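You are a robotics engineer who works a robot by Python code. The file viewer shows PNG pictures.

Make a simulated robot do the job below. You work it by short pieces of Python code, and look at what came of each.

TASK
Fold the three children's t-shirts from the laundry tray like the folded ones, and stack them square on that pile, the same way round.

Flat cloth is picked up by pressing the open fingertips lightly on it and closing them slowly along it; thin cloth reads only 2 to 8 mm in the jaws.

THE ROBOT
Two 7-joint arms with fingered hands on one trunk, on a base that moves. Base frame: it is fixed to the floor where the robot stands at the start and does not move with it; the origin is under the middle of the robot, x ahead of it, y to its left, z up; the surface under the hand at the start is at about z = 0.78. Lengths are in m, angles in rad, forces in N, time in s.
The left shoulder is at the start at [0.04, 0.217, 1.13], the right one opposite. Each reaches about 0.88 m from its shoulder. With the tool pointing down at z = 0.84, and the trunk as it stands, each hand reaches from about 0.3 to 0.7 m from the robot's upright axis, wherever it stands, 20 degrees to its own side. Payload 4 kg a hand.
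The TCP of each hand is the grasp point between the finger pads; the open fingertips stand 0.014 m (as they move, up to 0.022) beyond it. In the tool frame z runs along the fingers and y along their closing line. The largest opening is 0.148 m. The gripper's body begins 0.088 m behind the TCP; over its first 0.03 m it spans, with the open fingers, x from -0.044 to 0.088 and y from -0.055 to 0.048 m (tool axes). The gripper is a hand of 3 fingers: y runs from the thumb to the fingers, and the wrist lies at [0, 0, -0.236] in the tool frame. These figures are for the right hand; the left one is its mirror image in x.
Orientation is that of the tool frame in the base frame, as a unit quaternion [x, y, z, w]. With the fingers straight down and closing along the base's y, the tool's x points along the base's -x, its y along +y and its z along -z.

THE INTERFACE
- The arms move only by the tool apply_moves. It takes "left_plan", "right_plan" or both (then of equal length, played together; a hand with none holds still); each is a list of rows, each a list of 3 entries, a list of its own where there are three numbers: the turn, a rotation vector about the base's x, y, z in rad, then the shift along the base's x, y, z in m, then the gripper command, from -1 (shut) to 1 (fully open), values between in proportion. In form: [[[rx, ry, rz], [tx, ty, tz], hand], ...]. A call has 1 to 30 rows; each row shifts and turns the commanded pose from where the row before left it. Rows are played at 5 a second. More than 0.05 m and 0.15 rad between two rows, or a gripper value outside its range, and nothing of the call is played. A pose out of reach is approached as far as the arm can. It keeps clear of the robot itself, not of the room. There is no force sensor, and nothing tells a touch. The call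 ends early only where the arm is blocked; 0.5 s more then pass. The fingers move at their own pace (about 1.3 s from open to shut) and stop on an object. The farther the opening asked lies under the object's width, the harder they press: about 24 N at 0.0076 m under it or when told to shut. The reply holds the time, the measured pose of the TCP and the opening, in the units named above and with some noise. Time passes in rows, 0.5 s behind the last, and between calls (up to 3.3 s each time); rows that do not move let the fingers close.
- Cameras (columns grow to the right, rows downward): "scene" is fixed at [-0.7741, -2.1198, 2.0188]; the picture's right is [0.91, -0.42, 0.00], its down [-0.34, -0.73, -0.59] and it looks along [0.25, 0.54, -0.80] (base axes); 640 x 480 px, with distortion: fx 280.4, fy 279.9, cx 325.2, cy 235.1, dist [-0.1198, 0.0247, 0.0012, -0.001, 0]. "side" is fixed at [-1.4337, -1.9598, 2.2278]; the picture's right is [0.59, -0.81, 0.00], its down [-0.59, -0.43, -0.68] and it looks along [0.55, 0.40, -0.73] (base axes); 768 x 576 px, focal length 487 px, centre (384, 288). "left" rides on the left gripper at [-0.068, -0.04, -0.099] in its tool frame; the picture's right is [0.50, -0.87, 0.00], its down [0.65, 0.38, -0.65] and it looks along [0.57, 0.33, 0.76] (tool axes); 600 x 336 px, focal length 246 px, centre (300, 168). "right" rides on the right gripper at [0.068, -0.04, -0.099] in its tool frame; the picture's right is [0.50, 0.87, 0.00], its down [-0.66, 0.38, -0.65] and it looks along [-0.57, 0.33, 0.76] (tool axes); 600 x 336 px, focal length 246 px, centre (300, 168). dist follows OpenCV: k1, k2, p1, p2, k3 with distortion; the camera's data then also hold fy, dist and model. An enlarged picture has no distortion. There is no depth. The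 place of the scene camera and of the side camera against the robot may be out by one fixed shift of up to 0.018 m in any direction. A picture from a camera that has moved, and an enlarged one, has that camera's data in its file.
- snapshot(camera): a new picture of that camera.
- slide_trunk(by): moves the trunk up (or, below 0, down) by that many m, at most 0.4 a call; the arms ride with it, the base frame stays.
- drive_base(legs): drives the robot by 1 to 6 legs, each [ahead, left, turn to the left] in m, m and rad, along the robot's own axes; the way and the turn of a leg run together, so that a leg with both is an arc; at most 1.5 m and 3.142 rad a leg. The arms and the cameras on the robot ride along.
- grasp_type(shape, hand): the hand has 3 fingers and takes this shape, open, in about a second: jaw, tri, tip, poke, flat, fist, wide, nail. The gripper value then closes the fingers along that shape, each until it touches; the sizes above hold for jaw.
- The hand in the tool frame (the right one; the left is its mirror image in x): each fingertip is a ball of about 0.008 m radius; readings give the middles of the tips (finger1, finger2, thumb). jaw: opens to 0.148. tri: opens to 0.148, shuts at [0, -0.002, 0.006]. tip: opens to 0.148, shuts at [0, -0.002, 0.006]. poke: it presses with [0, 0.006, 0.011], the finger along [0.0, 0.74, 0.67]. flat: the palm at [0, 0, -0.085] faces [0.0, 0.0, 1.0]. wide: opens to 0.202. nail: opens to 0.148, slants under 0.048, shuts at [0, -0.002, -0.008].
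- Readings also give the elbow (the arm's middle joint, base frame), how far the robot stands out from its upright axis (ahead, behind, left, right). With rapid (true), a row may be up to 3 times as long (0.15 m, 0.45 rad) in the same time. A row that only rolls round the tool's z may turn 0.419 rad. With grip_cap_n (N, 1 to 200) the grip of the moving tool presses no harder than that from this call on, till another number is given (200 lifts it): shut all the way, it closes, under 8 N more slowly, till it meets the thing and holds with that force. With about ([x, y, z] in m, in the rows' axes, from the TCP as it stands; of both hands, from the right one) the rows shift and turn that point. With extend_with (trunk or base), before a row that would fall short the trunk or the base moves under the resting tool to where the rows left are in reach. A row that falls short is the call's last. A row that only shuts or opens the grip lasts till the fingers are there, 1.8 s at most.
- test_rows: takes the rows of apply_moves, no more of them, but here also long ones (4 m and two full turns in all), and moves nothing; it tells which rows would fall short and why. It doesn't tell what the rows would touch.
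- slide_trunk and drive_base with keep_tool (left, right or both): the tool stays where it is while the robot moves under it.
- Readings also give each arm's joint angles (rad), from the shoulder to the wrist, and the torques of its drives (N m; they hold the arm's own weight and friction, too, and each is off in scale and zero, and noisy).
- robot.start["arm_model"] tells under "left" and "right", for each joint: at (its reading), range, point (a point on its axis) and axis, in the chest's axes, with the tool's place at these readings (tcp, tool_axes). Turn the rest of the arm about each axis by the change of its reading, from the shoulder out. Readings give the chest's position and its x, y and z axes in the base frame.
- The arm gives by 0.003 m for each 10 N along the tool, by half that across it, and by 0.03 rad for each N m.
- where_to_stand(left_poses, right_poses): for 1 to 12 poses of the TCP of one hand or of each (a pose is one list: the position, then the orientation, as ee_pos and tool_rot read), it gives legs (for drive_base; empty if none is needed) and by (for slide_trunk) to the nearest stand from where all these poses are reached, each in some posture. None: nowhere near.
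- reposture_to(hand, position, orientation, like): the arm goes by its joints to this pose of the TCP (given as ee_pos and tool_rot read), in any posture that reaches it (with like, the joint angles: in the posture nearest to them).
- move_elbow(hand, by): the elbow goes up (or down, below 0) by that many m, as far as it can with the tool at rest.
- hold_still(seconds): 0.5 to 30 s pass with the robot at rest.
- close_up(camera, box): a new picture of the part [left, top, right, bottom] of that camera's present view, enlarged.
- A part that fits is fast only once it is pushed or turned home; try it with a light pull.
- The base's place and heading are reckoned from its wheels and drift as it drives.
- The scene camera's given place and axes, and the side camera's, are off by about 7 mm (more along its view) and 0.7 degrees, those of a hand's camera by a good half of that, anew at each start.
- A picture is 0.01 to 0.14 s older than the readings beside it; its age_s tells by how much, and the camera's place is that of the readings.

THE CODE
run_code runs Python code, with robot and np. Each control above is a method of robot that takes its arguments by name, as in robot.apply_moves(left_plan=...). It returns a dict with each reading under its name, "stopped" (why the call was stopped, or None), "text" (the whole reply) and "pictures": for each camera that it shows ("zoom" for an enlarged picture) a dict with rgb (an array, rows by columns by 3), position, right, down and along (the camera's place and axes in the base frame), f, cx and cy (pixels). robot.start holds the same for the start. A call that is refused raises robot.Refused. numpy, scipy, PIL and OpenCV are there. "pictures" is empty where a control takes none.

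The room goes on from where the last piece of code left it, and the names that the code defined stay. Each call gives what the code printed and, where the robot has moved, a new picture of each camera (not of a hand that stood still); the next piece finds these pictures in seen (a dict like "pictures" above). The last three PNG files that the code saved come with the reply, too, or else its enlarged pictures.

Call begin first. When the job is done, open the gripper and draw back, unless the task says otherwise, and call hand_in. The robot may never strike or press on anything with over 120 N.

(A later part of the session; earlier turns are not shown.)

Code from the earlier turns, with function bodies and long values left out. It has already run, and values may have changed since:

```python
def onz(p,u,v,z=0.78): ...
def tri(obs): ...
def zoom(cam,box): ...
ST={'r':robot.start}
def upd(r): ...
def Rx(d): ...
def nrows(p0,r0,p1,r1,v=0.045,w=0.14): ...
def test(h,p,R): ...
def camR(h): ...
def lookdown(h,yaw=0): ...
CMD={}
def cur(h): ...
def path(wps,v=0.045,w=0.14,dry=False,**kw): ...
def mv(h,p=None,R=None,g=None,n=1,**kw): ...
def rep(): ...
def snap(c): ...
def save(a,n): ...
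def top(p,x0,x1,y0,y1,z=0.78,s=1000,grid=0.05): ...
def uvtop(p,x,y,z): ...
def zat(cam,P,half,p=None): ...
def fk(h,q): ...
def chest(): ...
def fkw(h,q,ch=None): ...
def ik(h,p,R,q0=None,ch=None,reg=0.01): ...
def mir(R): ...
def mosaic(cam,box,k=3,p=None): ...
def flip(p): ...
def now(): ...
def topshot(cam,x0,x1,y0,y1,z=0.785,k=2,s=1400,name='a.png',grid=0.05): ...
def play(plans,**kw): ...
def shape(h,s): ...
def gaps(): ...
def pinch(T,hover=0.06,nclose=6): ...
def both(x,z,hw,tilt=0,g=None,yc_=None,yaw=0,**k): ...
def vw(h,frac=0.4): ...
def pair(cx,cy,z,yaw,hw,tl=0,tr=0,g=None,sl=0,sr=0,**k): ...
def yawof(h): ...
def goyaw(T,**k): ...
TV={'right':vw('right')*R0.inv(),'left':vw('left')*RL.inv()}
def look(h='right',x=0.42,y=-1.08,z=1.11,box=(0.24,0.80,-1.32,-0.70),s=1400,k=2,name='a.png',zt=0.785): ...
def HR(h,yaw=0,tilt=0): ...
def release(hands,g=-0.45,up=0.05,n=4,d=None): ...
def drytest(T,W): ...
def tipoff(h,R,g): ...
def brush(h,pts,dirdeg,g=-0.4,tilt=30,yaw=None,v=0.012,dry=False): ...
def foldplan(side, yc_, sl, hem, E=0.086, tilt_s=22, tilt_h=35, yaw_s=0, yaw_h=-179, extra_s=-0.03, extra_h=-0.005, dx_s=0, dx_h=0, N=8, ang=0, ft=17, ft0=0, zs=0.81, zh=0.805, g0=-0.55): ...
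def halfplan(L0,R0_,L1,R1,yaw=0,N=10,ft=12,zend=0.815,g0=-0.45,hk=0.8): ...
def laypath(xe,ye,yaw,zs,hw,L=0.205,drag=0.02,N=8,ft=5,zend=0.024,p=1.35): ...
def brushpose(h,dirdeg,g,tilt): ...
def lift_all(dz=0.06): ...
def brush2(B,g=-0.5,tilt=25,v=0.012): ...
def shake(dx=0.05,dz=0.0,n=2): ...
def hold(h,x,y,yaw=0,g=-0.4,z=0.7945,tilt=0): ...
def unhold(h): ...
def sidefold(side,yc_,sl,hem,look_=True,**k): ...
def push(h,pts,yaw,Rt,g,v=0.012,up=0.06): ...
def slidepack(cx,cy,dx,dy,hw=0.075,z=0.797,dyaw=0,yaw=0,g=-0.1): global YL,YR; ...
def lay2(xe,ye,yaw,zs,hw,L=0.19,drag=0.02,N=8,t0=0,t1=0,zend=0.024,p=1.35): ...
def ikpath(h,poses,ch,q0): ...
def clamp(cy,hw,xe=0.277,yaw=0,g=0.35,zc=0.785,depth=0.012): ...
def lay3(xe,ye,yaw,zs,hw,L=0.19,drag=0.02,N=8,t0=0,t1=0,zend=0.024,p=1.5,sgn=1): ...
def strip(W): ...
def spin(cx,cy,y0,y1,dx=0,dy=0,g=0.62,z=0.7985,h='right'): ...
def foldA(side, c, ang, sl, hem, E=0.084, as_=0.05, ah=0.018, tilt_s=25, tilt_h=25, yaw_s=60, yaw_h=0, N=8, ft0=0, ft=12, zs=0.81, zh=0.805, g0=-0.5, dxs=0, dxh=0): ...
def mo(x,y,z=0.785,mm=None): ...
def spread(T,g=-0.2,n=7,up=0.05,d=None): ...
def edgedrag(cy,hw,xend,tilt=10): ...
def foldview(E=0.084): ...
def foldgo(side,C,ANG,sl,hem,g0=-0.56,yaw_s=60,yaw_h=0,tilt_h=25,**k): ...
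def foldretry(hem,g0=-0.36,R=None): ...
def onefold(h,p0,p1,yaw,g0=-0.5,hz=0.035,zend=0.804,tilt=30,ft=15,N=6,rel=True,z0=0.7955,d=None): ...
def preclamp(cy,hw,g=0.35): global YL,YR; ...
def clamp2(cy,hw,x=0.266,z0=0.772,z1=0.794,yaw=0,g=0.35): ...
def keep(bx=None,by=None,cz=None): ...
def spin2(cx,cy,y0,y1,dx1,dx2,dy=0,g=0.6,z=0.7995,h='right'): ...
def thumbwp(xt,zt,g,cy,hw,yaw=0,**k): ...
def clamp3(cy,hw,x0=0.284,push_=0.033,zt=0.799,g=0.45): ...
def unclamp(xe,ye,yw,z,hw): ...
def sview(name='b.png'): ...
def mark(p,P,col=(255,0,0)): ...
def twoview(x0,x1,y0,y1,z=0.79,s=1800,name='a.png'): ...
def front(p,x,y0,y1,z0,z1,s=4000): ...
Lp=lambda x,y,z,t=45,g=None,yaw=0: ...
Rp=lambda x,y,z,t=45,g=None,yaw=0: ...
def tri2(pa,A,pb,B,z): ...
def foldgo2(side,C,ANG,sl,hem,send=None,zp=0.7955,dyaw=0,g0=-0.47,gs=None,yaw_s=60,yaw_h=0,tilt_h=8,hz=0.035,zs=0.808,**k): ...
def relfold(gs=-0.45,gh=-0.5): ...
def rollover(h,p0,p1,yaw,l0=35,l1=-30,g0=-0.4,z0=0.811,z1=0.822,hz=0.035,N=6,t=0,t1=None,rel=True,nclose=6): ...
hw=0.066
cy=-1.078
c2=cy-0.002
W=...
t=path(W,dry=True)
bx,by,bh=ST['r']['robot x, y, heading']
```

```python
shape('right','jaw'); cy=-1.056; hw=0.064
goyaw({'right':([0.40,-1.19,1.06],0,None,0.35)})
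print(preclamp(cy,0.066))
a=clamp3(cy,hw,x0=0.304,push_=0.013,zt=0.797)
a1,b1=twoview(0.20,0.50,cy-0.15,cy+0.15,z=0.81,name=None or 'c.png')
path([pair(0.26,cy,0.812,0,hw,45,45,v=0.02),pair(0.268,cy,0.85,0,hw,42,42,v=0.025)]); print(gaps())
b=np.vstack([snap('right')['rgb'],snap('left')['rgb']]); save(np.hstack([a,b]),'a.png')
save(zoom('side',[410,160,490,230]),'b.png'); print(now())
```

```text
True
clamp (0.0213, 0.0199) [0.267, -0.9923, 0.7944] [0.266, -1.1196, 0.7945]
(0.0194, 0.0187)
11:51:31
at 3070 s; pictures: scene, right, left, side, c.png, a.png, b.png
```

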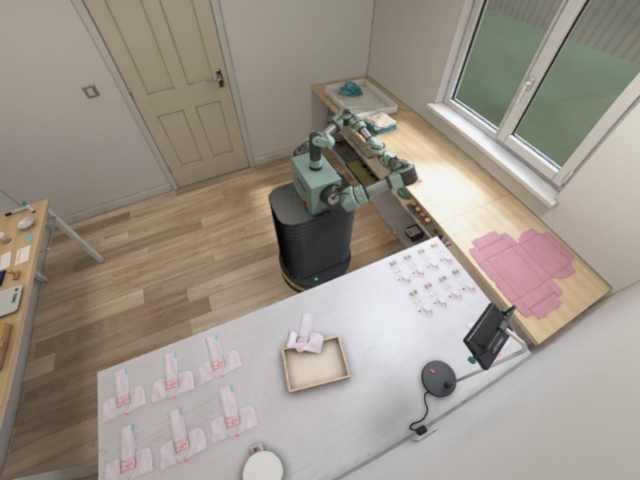

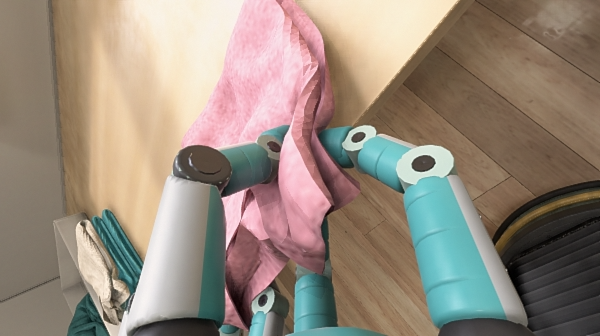

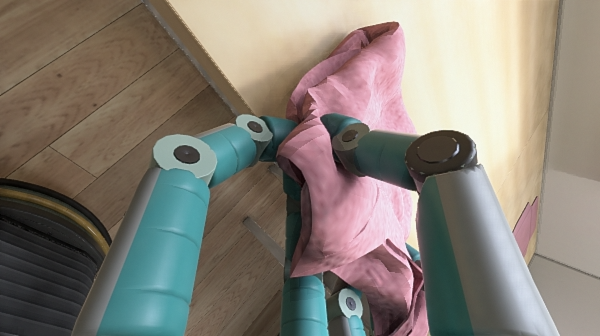

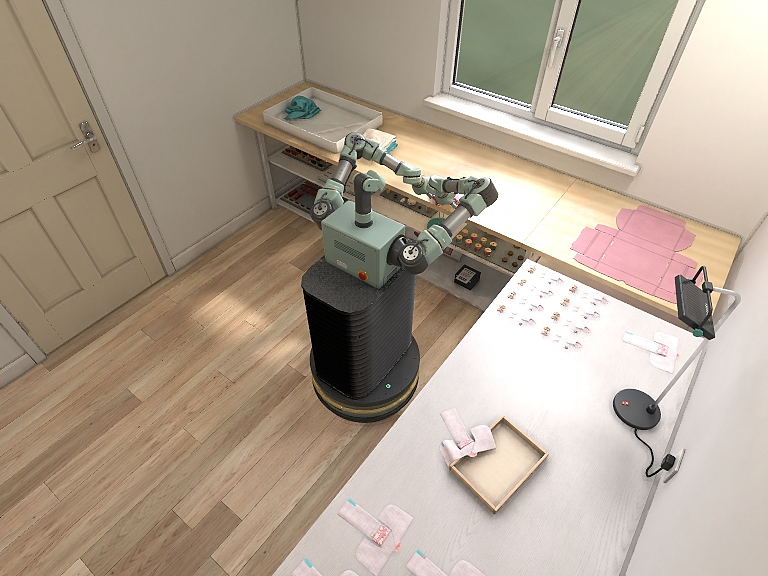

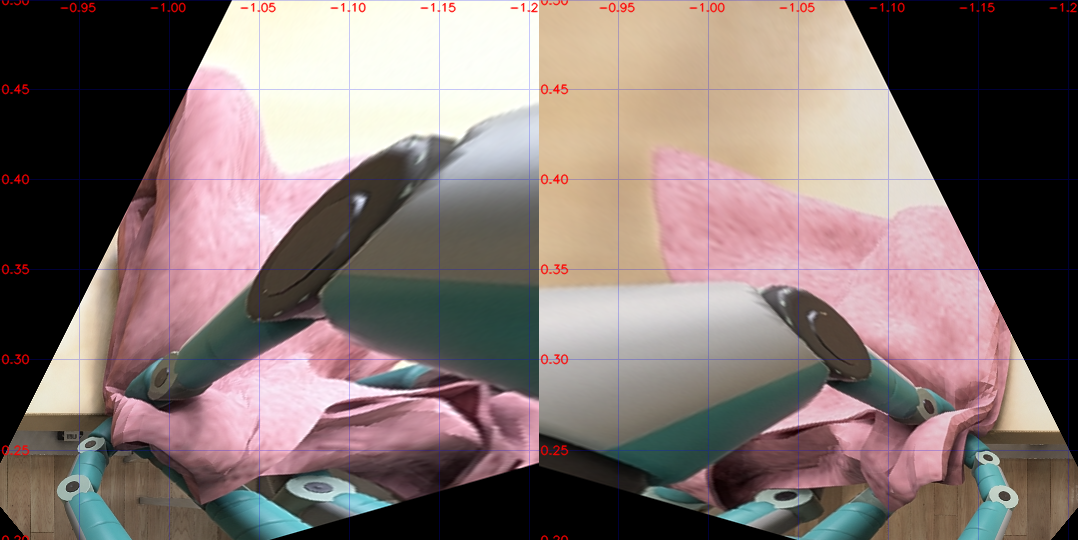

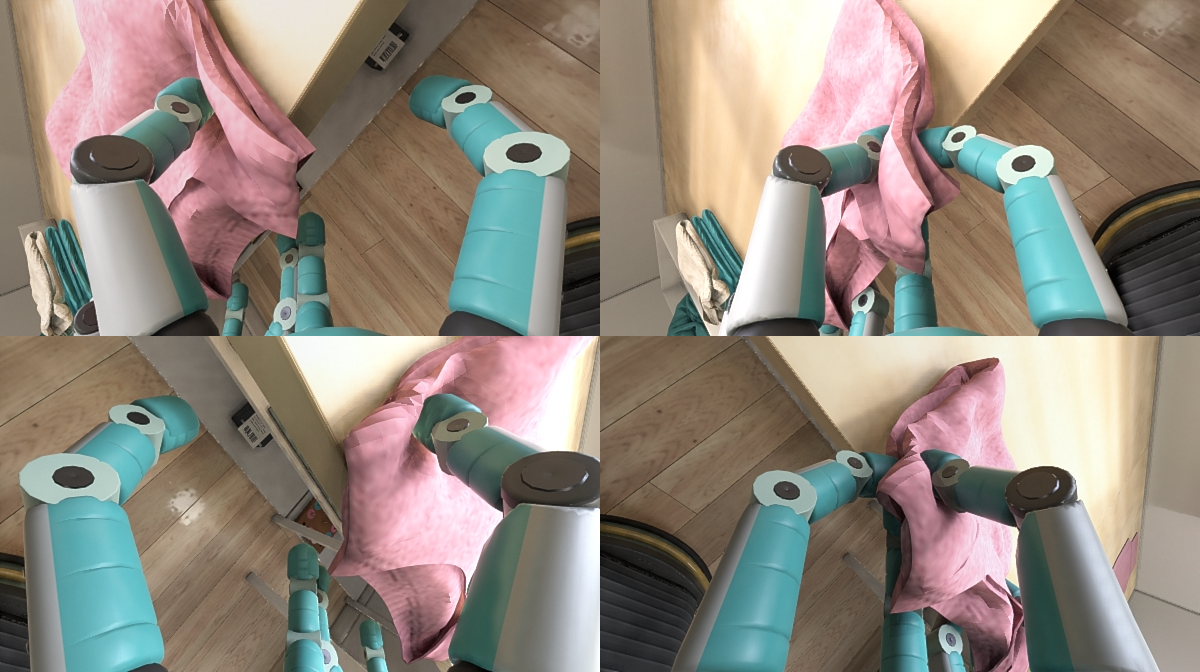

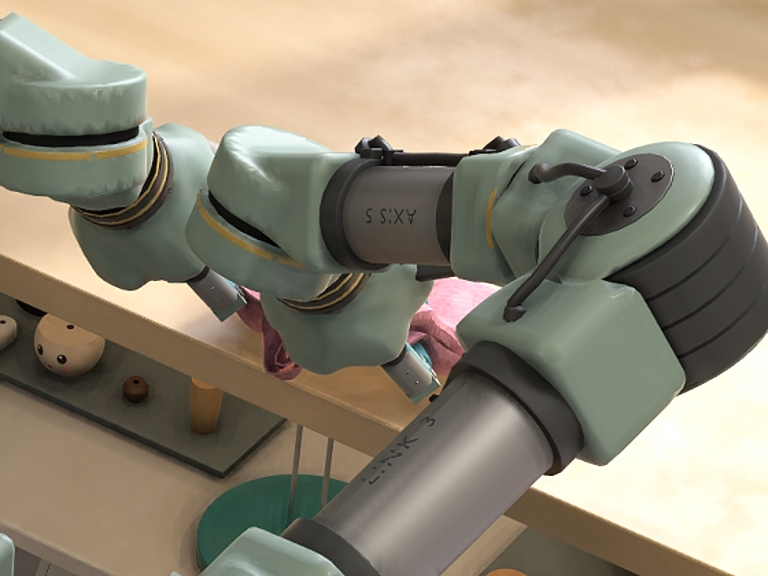

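```python
path([pair(0.295,cy,0.90,0,hw,40,40,v=0.03),pair(0.33,cy,0.97,0,hw,35,35,v=0.035)]); print(gaps())
save(zoom('side',[410,145,490,225]),'b.png'); save(zoom('scene',[380,140,450,200]),'c.png'); print(now())
```

```text
(0.0194, 0.0155)
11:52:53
at 3074 s; pictures: scene, right, left, side, b.png, c.png
```

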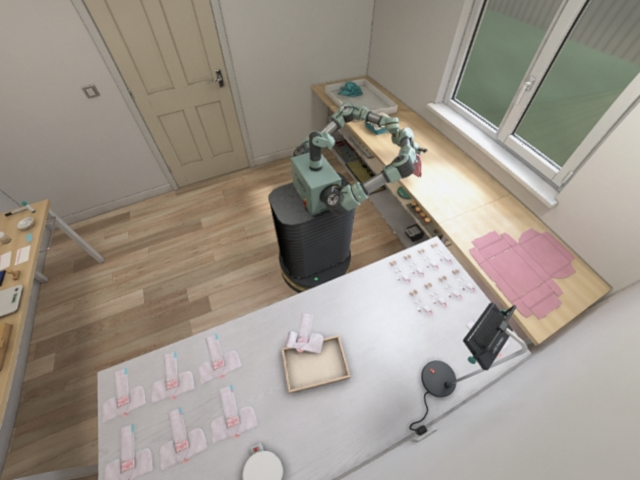

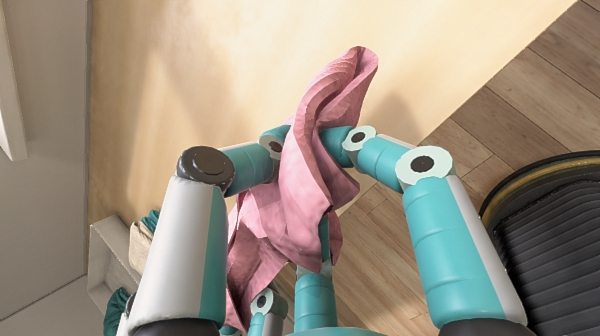

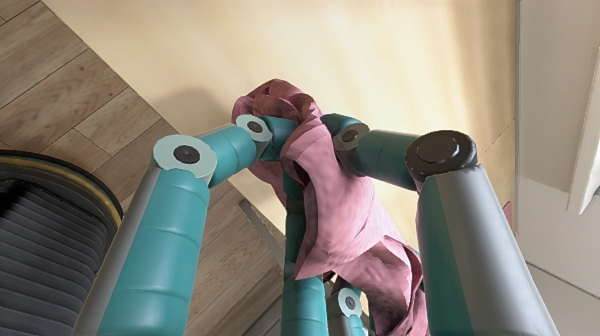

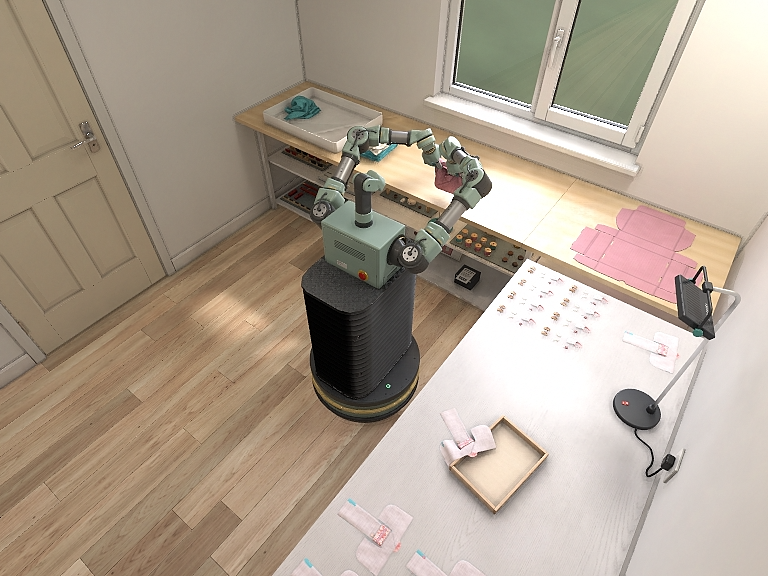

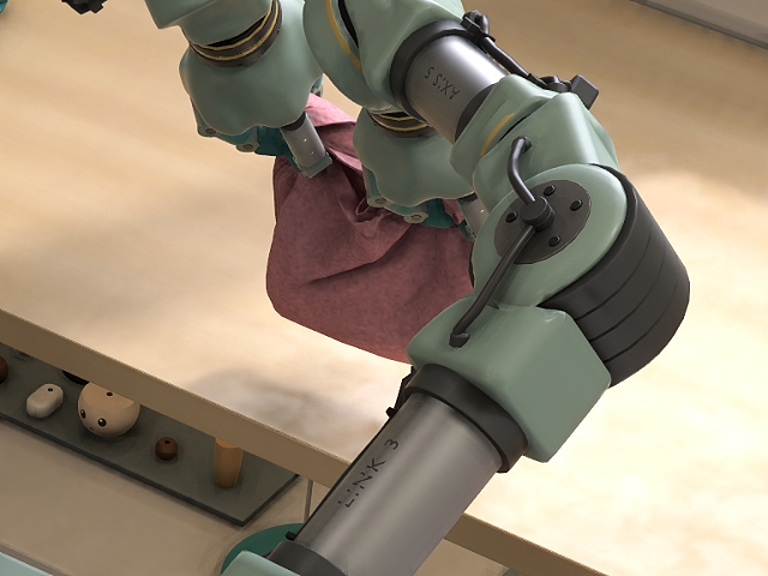

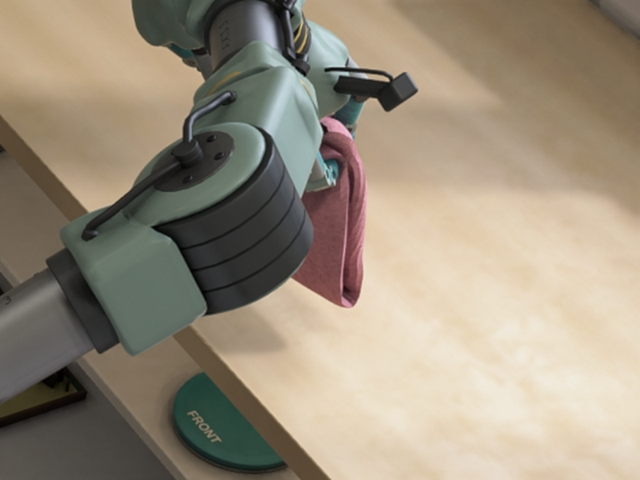

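```python
path([pair(0.345,cy,1.04,8,hw,33,33,v=0.04)])
bx,by,bh=ST['r']['robot x, y, heading']
upd(robot.drive_base(legs=[[-0.165-bx,-0.49-by,-bh]])); CMD.clear()
print(ST['r']['robot x, y, heading'],ST['r']['left_ee_pos'],ST['r']['right_ee_pos'],gaps())
a,b=twoview(0.34,0.68,-0.66,-0.33,z=0.83,s=1900); print(now())
```

```text
[-0.1675, -0.4895, -0.002] [0.508, -0.4353, 1.0381] [0.5218, -0.5632, 1.0371] (0.0193, 0.0155)
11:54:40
at 3080 s; pictures: scene, right, left, side, a.png
```

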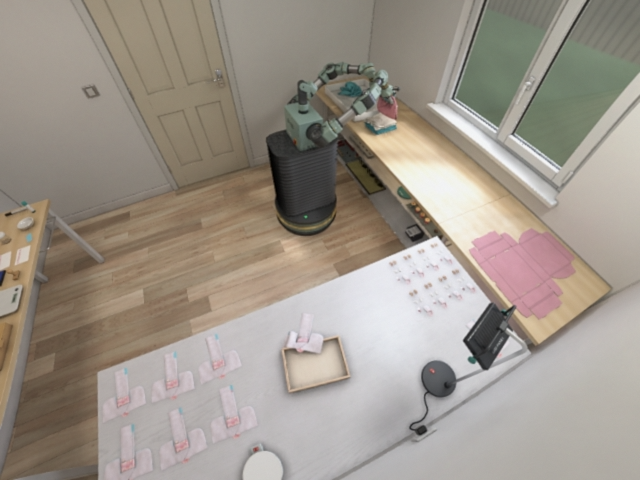

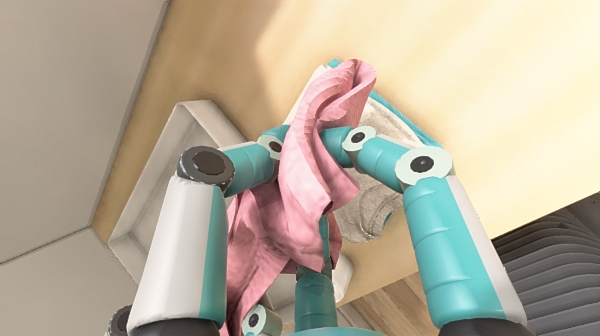

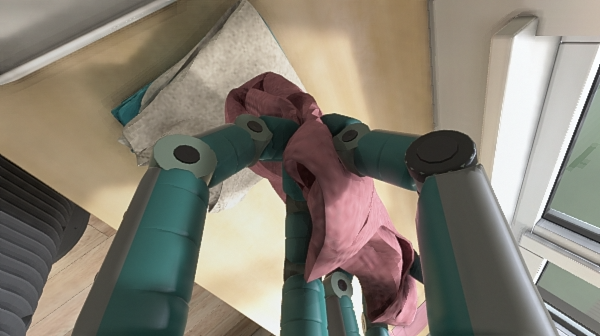

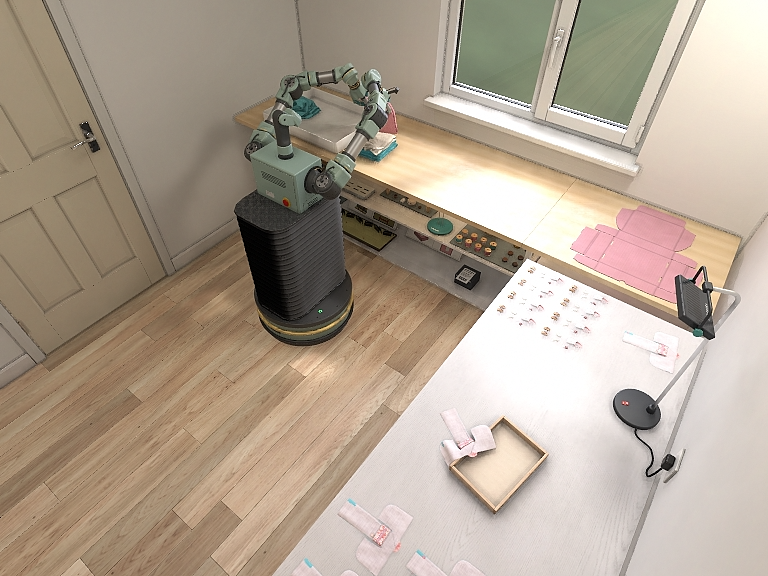

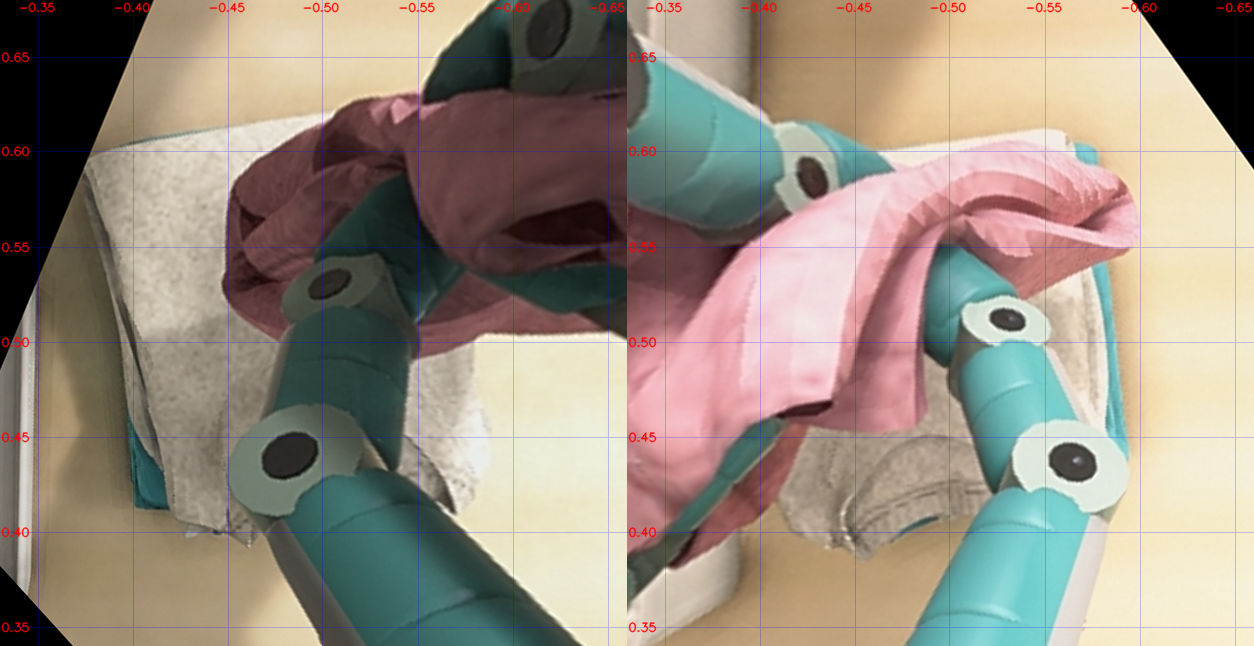

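```python
xe,ye,yw,zs=0.466,-0.500,7.5,0.838
W=lay3(xe,ye,yw,zs,hw,L=0.145,drag=-0.025,N=7,t0=33,t1=45,zend=0.025,p=1.3,sgn=-1)
p0=(W[0]['left'][0]+W[0]['right'][0])/2; print(p0)
W=[pair(p0[0],p0[1],1.03,yw,hw,33,33,v=0.035)]+W
t=path(W,dry=True); print(t[:200])
if 'short' not in t:
    path(W); print(gaps()); save(zoom('scene',[358,100,408,140]),'c.png'); save(zoom('side',[345,115,410,170]),'b.png')
    a,b=twoview(0.36,0.68,-0.66,-0.33,z=0.85,s=1700)
print(now())
```

```text
[ 0.585  -0.4843  0.983 ]
right hand would fall short: row 3 (row 3: the arm is stretched; short by 0.01 m and 0.0 rad; another posture of the arm reaches the last pose; with extend_with the robot looks for a place from which 
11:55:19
at 3080 s; pictures: scene, side
```

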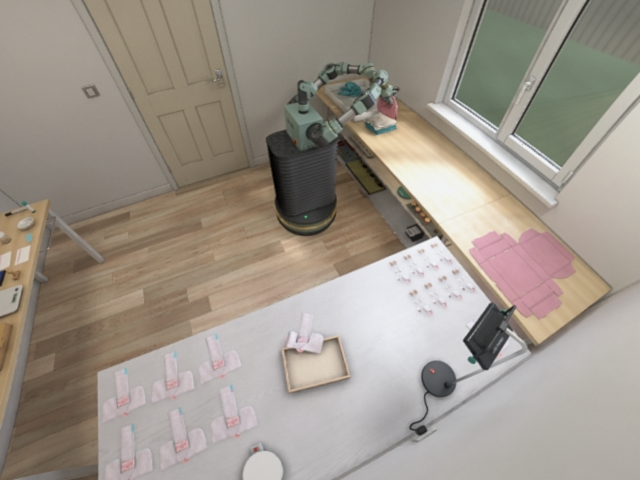

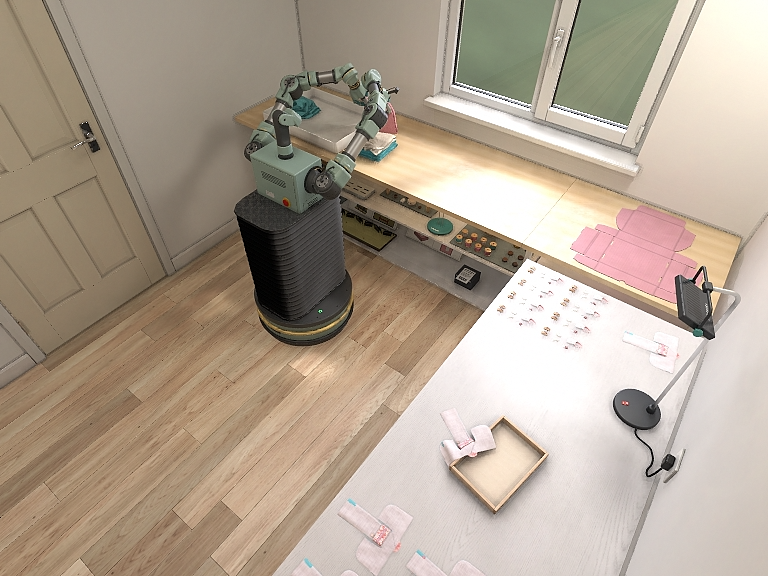

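```python
W=lay3(xe,ye,yw,zs,hw,L=0.145,drag=-0.025,N=7,t0=38,t1=45,zend=0.025,p=1.3,sgn=-1)
W=[pair(p0[0],p0[1],1.02,yw,hw,38,38,v=0.035)]+W
t=path(W,dry=True); print(t[:200])
if 'short' not in t:
    path(W); print(gaps()); save(zoom('scene',[358,100,408,140]),'c.png'); save(zoom('side',[345,115,410,170]),'b.png')
    a,b=twoview(0.36,0.68,-0.66,-0.33,z=0.85,s=1700)
print(now())
```

```text
every row is in reach
left fingertips at the last pose, as now bent (base frame): [[0.453, -0.431, 0.86], [0.455, -0.446, 0.86], [0.468, -0.437, 0.87]]
right fingertips at the last pose, as now bent (
(0.0193, 0.0156)
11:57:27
at 3084 s; pictures: scene, right, left, side, c.png, b.png, a.png
```

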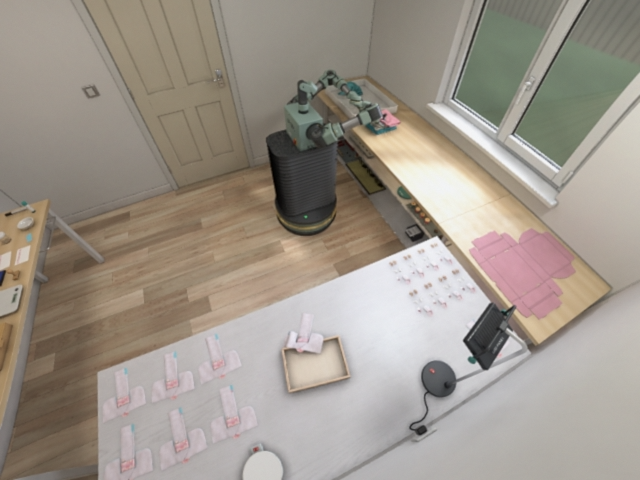

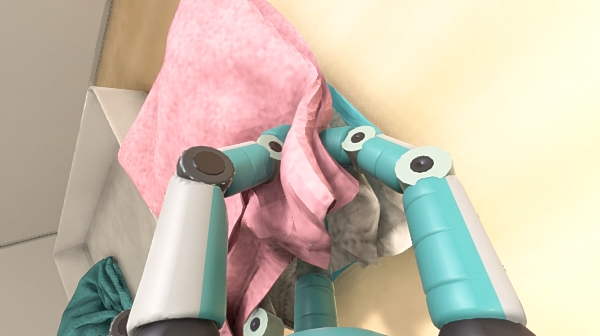

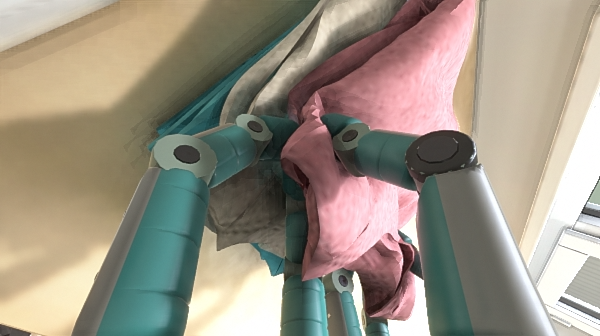

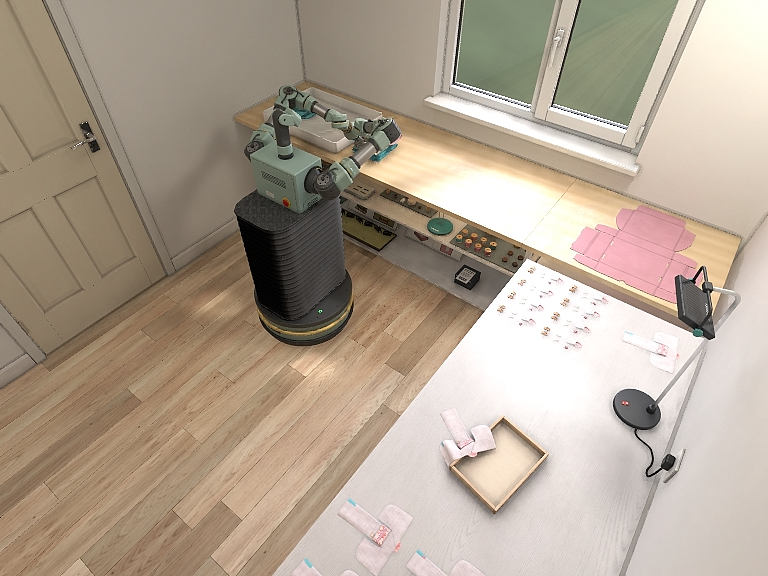

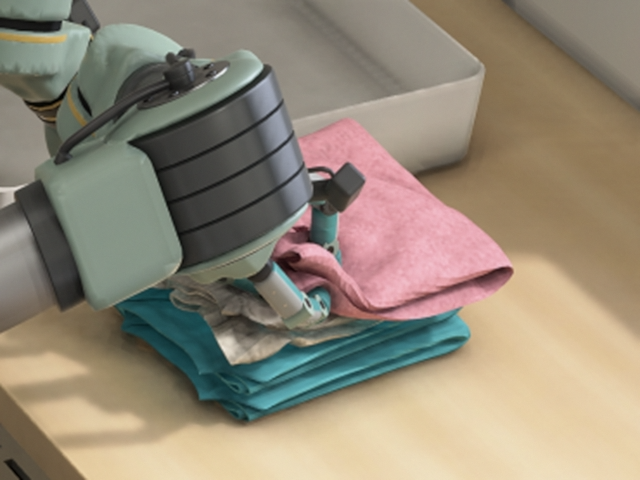

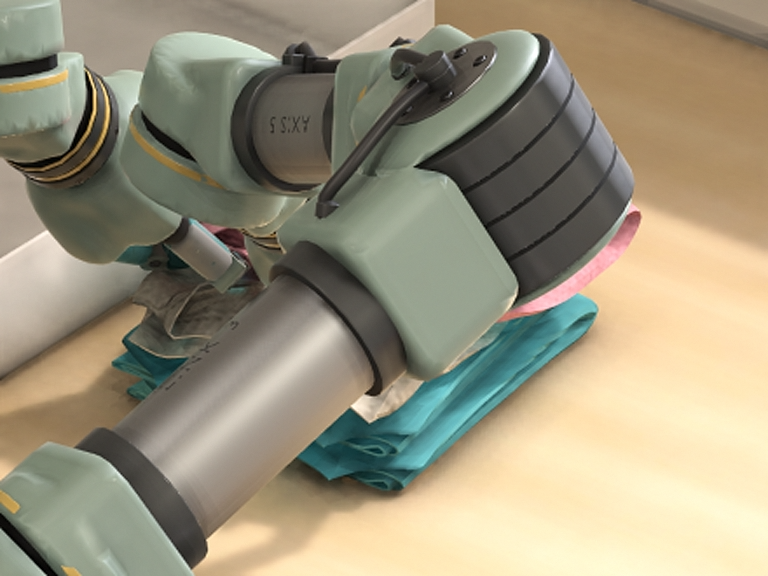

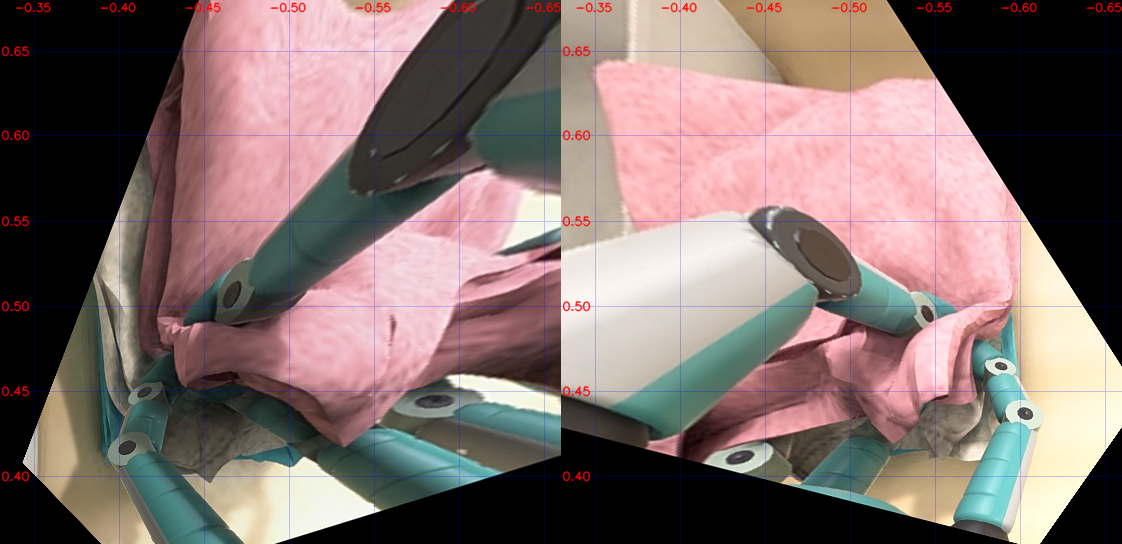

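```python
zc=zoom('scene',[358,100,408,140]); zd=zoom('side',[345,115,410,170])
print(tri([(zc,513,267),(zd,640,213)]), tri([(zc,470,337),(zd,598,315)]), tri([(zc,243,420),(zd,398,492)]))
for z in (0.85,0.86,0.87): print(z,onz(zc,513,267,z),onz(zc,350,119,z),onz(zc,385,313,z-0.01))
print(onz(zc,470,337,0.788),onz(zc,243,420,0.783),onz(zc,230,365,0.83))
```

```text
(array([ 0.5591, -0.6256,  0.8711]), array([0.0033, 0.0033])) (array([ 0.555 , -0.6037,  0.8072]), array([0.0031, 0.0031])) (array([ 0.3643, -0.6143,  0.802 ]), array([0.0033, 0.0033]))
0.85 [ 0.579  -0.6031  0.85  ] [ 0.5825 -0.3913  0.85  ] [ 0.4788 -0.6002  0.84  ]
0.86 [ 0.5675 -0.6161  0.86  ] [ 0.5709 -0.4061  0.86  ] [ 0.4682 -0.6131  0.85  ]
0.87 [ 0.5559 -0.6291  0.87  ] [ 0.5593 -0.4208  0.87  ] [ 0.4576 -0.626   0.86  ]
[ 0.5721 -0.5842  0.788 ] [ 0.3783 -0.5957  0.783 ] [ 0.3599 -0.5954  0.83  ]
at 3084 s; pictures: 2473_zoom.png, 2474_zoom.png
```

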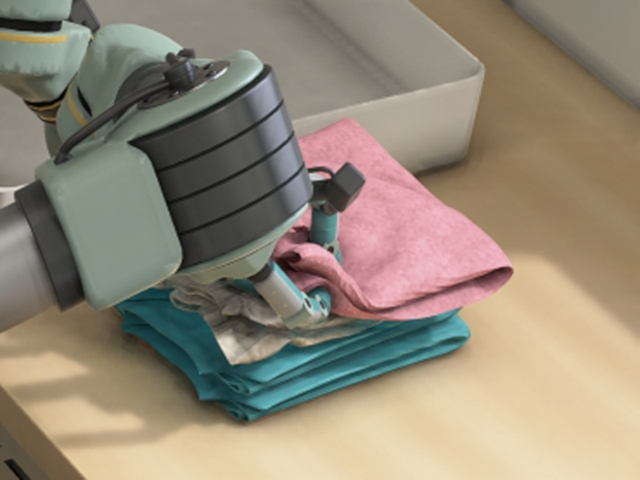

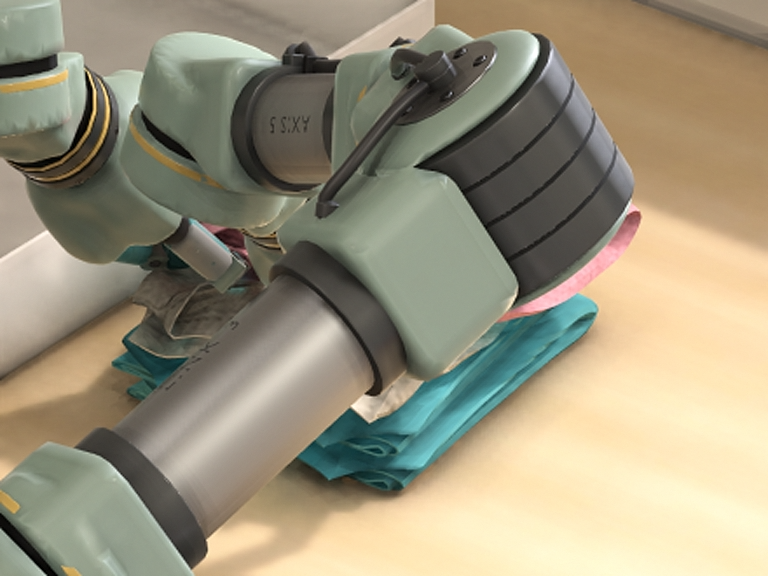

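```python
Wb=lay3(xe,ye,yw,zs,hw,L=0.145,drag=-0.025,N=4,t0=38,t1=45,zend=0.025,p=1.3,sgn=-1)[::-1][1:]
for w in Wb: w['n']=1
ye=-0.488; yw=8.0; xe=0.464
W=lay3(xe,ye,yw,zs,hw,L=0.145,drag=-0.025,N=6,t0=38,t1=45,zend=0.025,p=1.3,sgn=-1)
p0=(W[0]['left'][0]+W[0]['right'][0])/2
W=Wb+[pair(p0[0],p0[1]-0.008,1.005,yw,hw,38,38),pair(p0[0],p0[1],1.005,yw,hw,38,38)]+W
t=path(W,dry=True); print(t[:200])
if 'short' not in t:
    path(W); print(gaps()); zc=zoom('scene',[358,100,408,140]); save(zc,'c.png')
    a=unclamp(xe,ye,yw,zs+0.025,hw); save(a,'b.png')
    upd(robot.slide_trunk(by=float(1.18-ST['r']['chest position'][2]))); CMD.clear()
    m=look(x=0.40,y=-0.58,z=1.14,box=(0.34,0.68,-0.66,-0.33),s=2600,zt=0.85)
print(now())
```

```text
every row is in reach
left fingertips at the last pose, as now bent (base frame): [[0.45, -0.419, 0.86], [0.451, -0.434, 0.86], [0.465, -0.424, 0.87]]
right fingertips at the last pose, as now bent (b
(0.0193, 0.0156)
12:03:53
at 3102 s; pictures: scene, right, left, side, c.png, b.png, a.png
```

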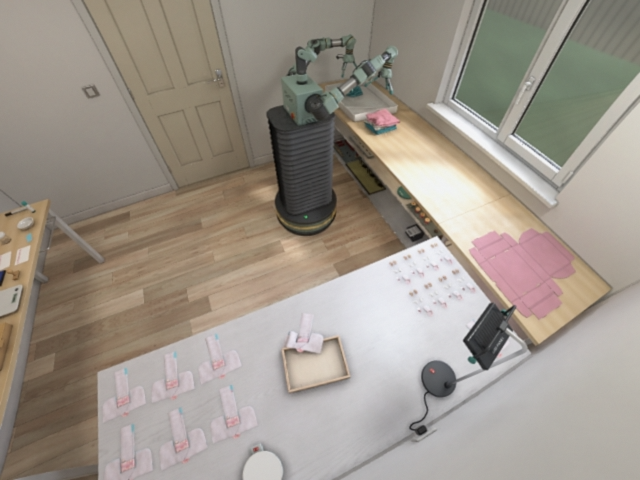

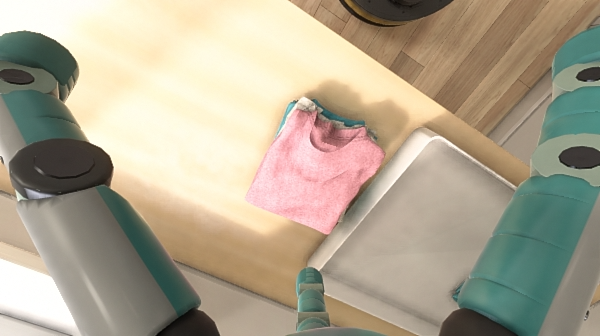

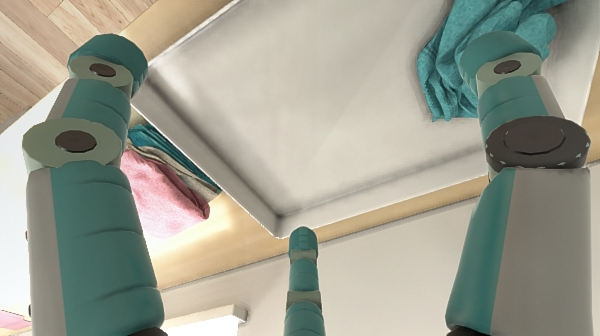

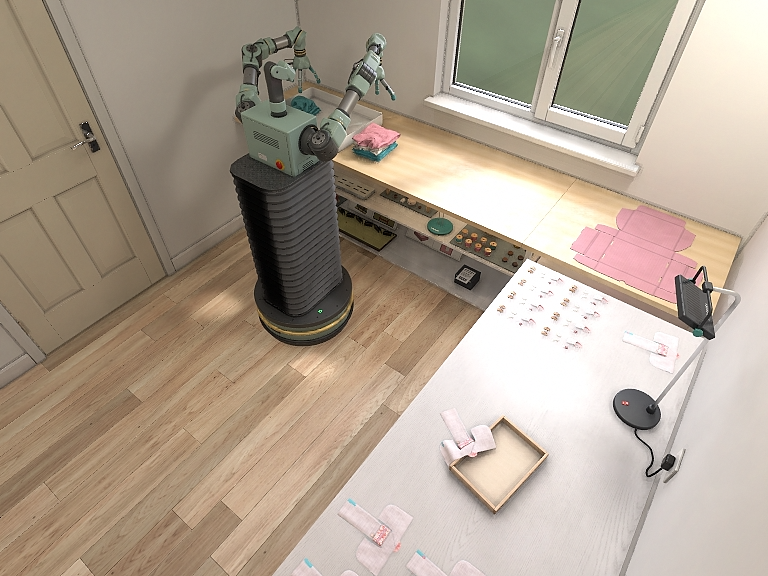

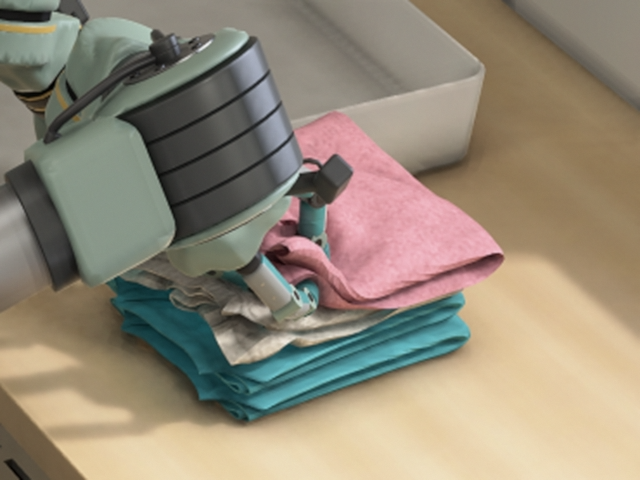

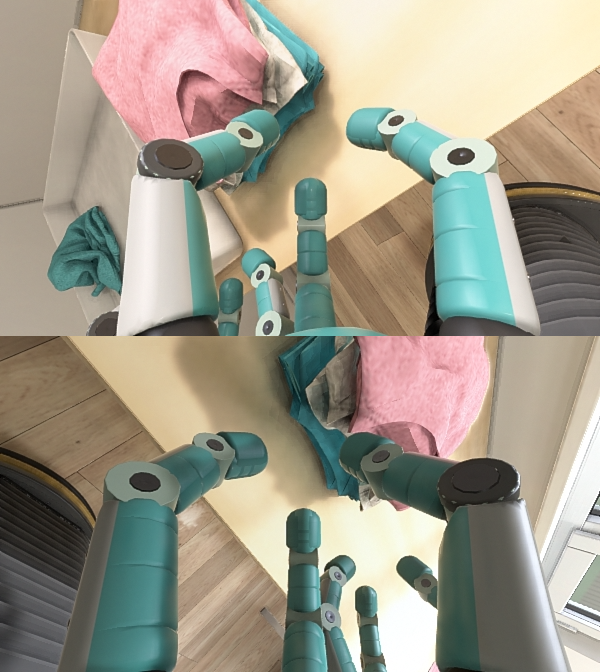

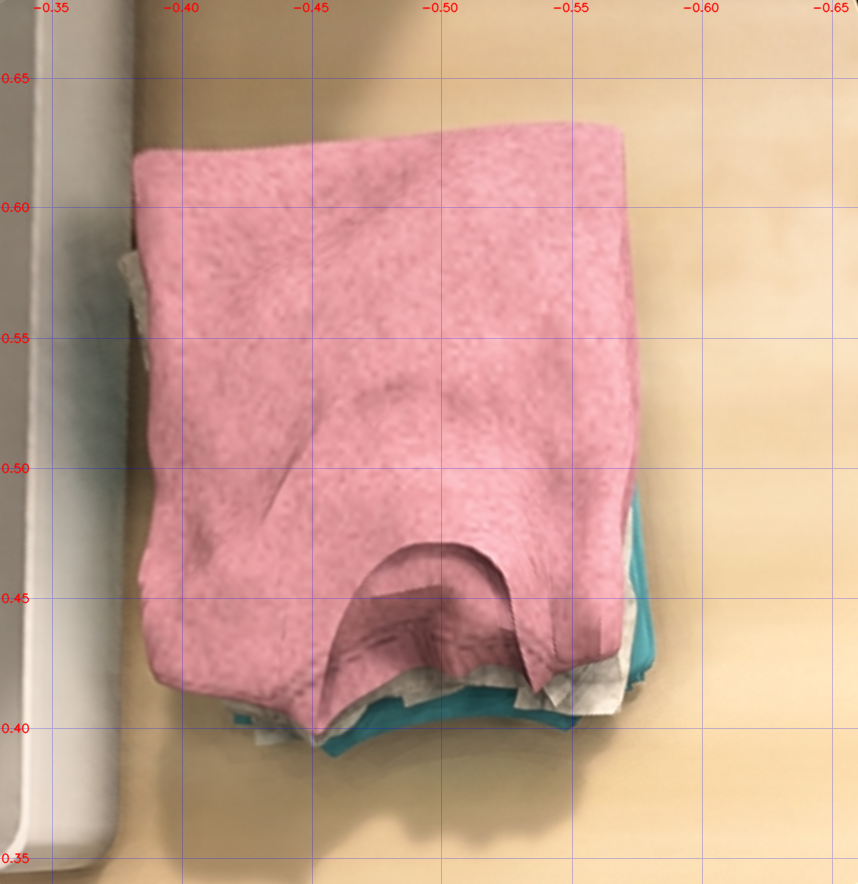

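```python
bx,by,bh=ST['r']['robot x, y, heading']; print(ST['r']['stands out'],ST['r']['left_elbow'])
goyaw({'left':([bx+0.50,by+0.33,1.12],0,TV['left'],1),'right':([bx+0.48,by-0.25,1.12],0,None,1)}); shape('left','wide')
upd(robot.drive_base(legs=[[-0.06-bx,-0.24-by,-bh]])); CMD.clear(); print(ST['r']['robot x, y, heading'],ST['r']['stands out'],ST['r']['left_ee_pos'])
mA=topshot('left',0.40,0.74,-0.04,0.28,z=0.82,s=3000,k=2,grid=0.025); print(mA['position'],now())
```

```text
[0.681, 0.276, 0.522, 0.278] [0.1363, -0.0464, 1.2974]
[-0.0517, -0.2422, 0.003] [0.605, 0.276, 0.499, 0.52] [0.4413, 0.0917, 1.1218]
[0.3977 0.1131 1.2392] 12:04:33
at 3108 s; pictures: scene, right, left, side, a.png
```

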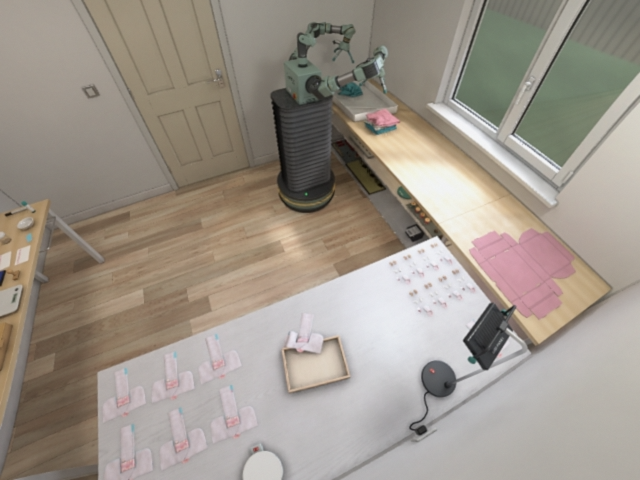

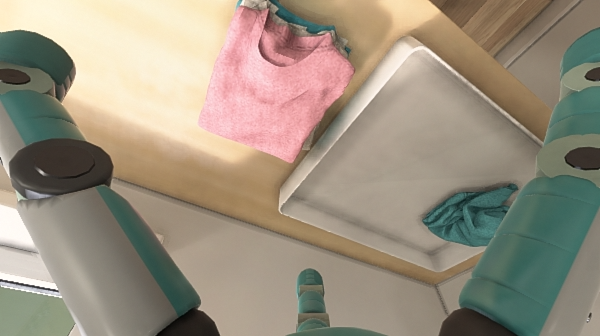

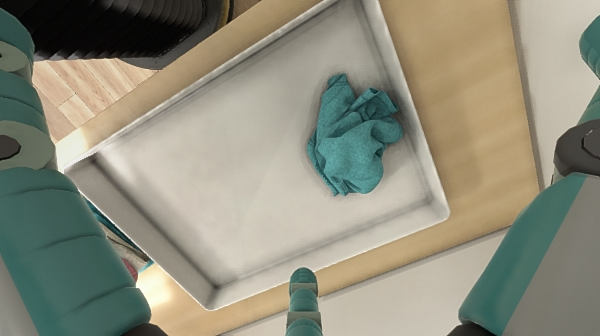

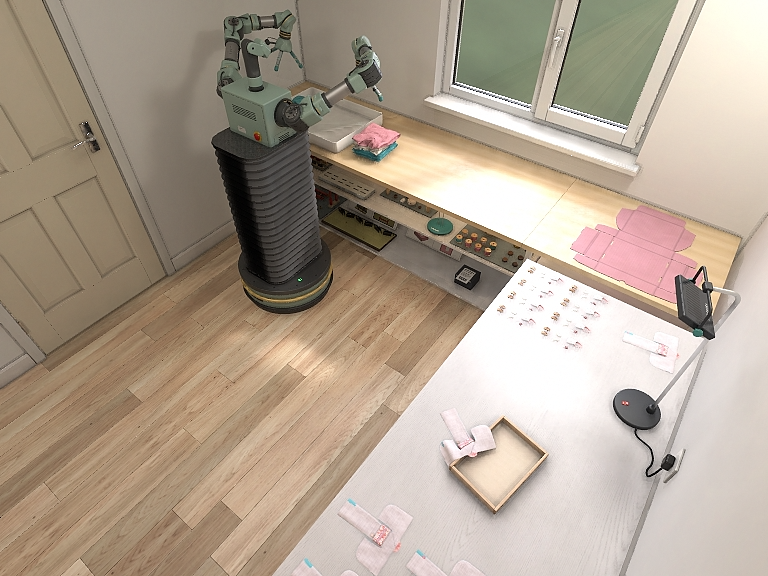

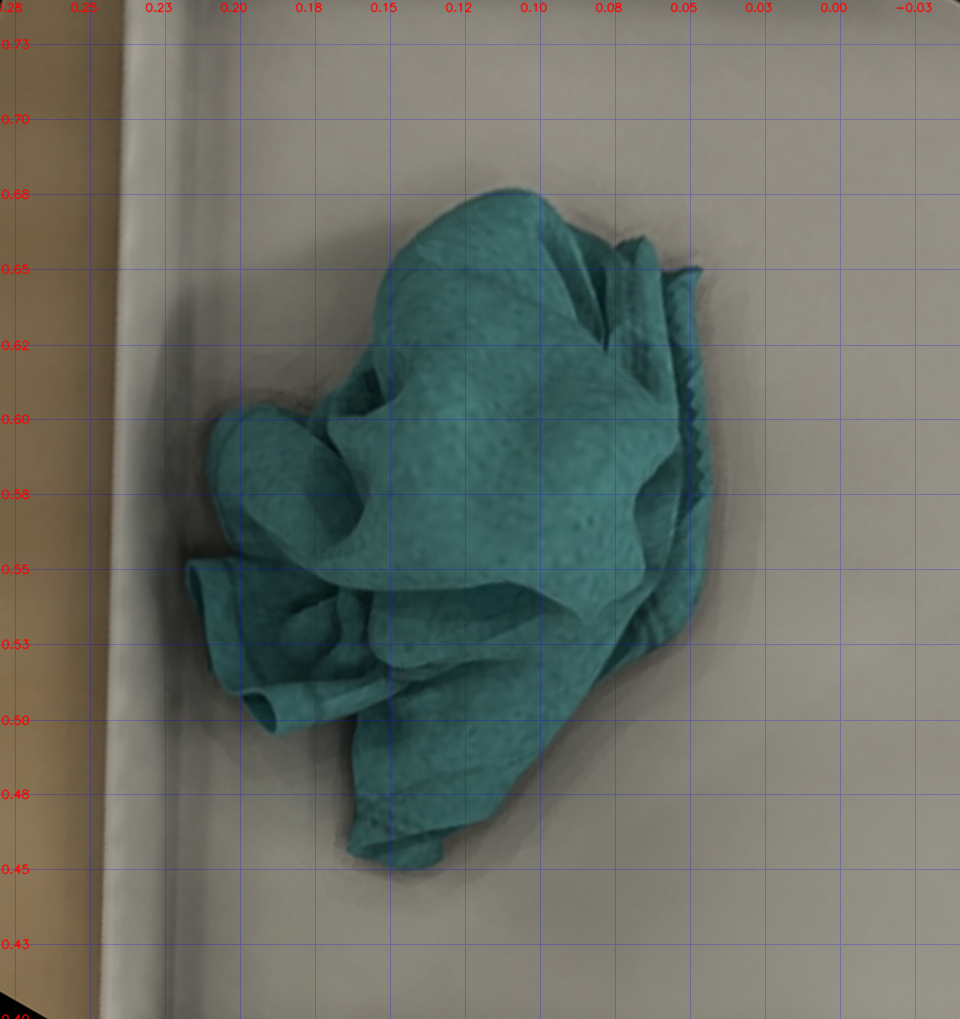

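```python
def enh(im,g=2.2):
    im=im.astype(float); return np.clip((im-15)*g,0,255).astype(np.uint8)
path([{'left':([0.58,0.0,1.03],None,None)}])
mB=topshot('left',0.43,0.70,0.0,0.24,z=0.80,s=4000,k=2,grid=0.025,name=None)
save(enh(top(mB,0.43,0.70,0.0,0.24,0.80,4000,0.025)),'a.png'); print(mB['position'])
```

```text
!! ['left hand out of reach, approached as far as the arm can: row 5 (row 5: the arm is stretched; short by 0.008 m and 0.0 rad)']
[0.5332 0.0262 1.1537]
at 3110 s; pictures: scene, left, side, a.png
```

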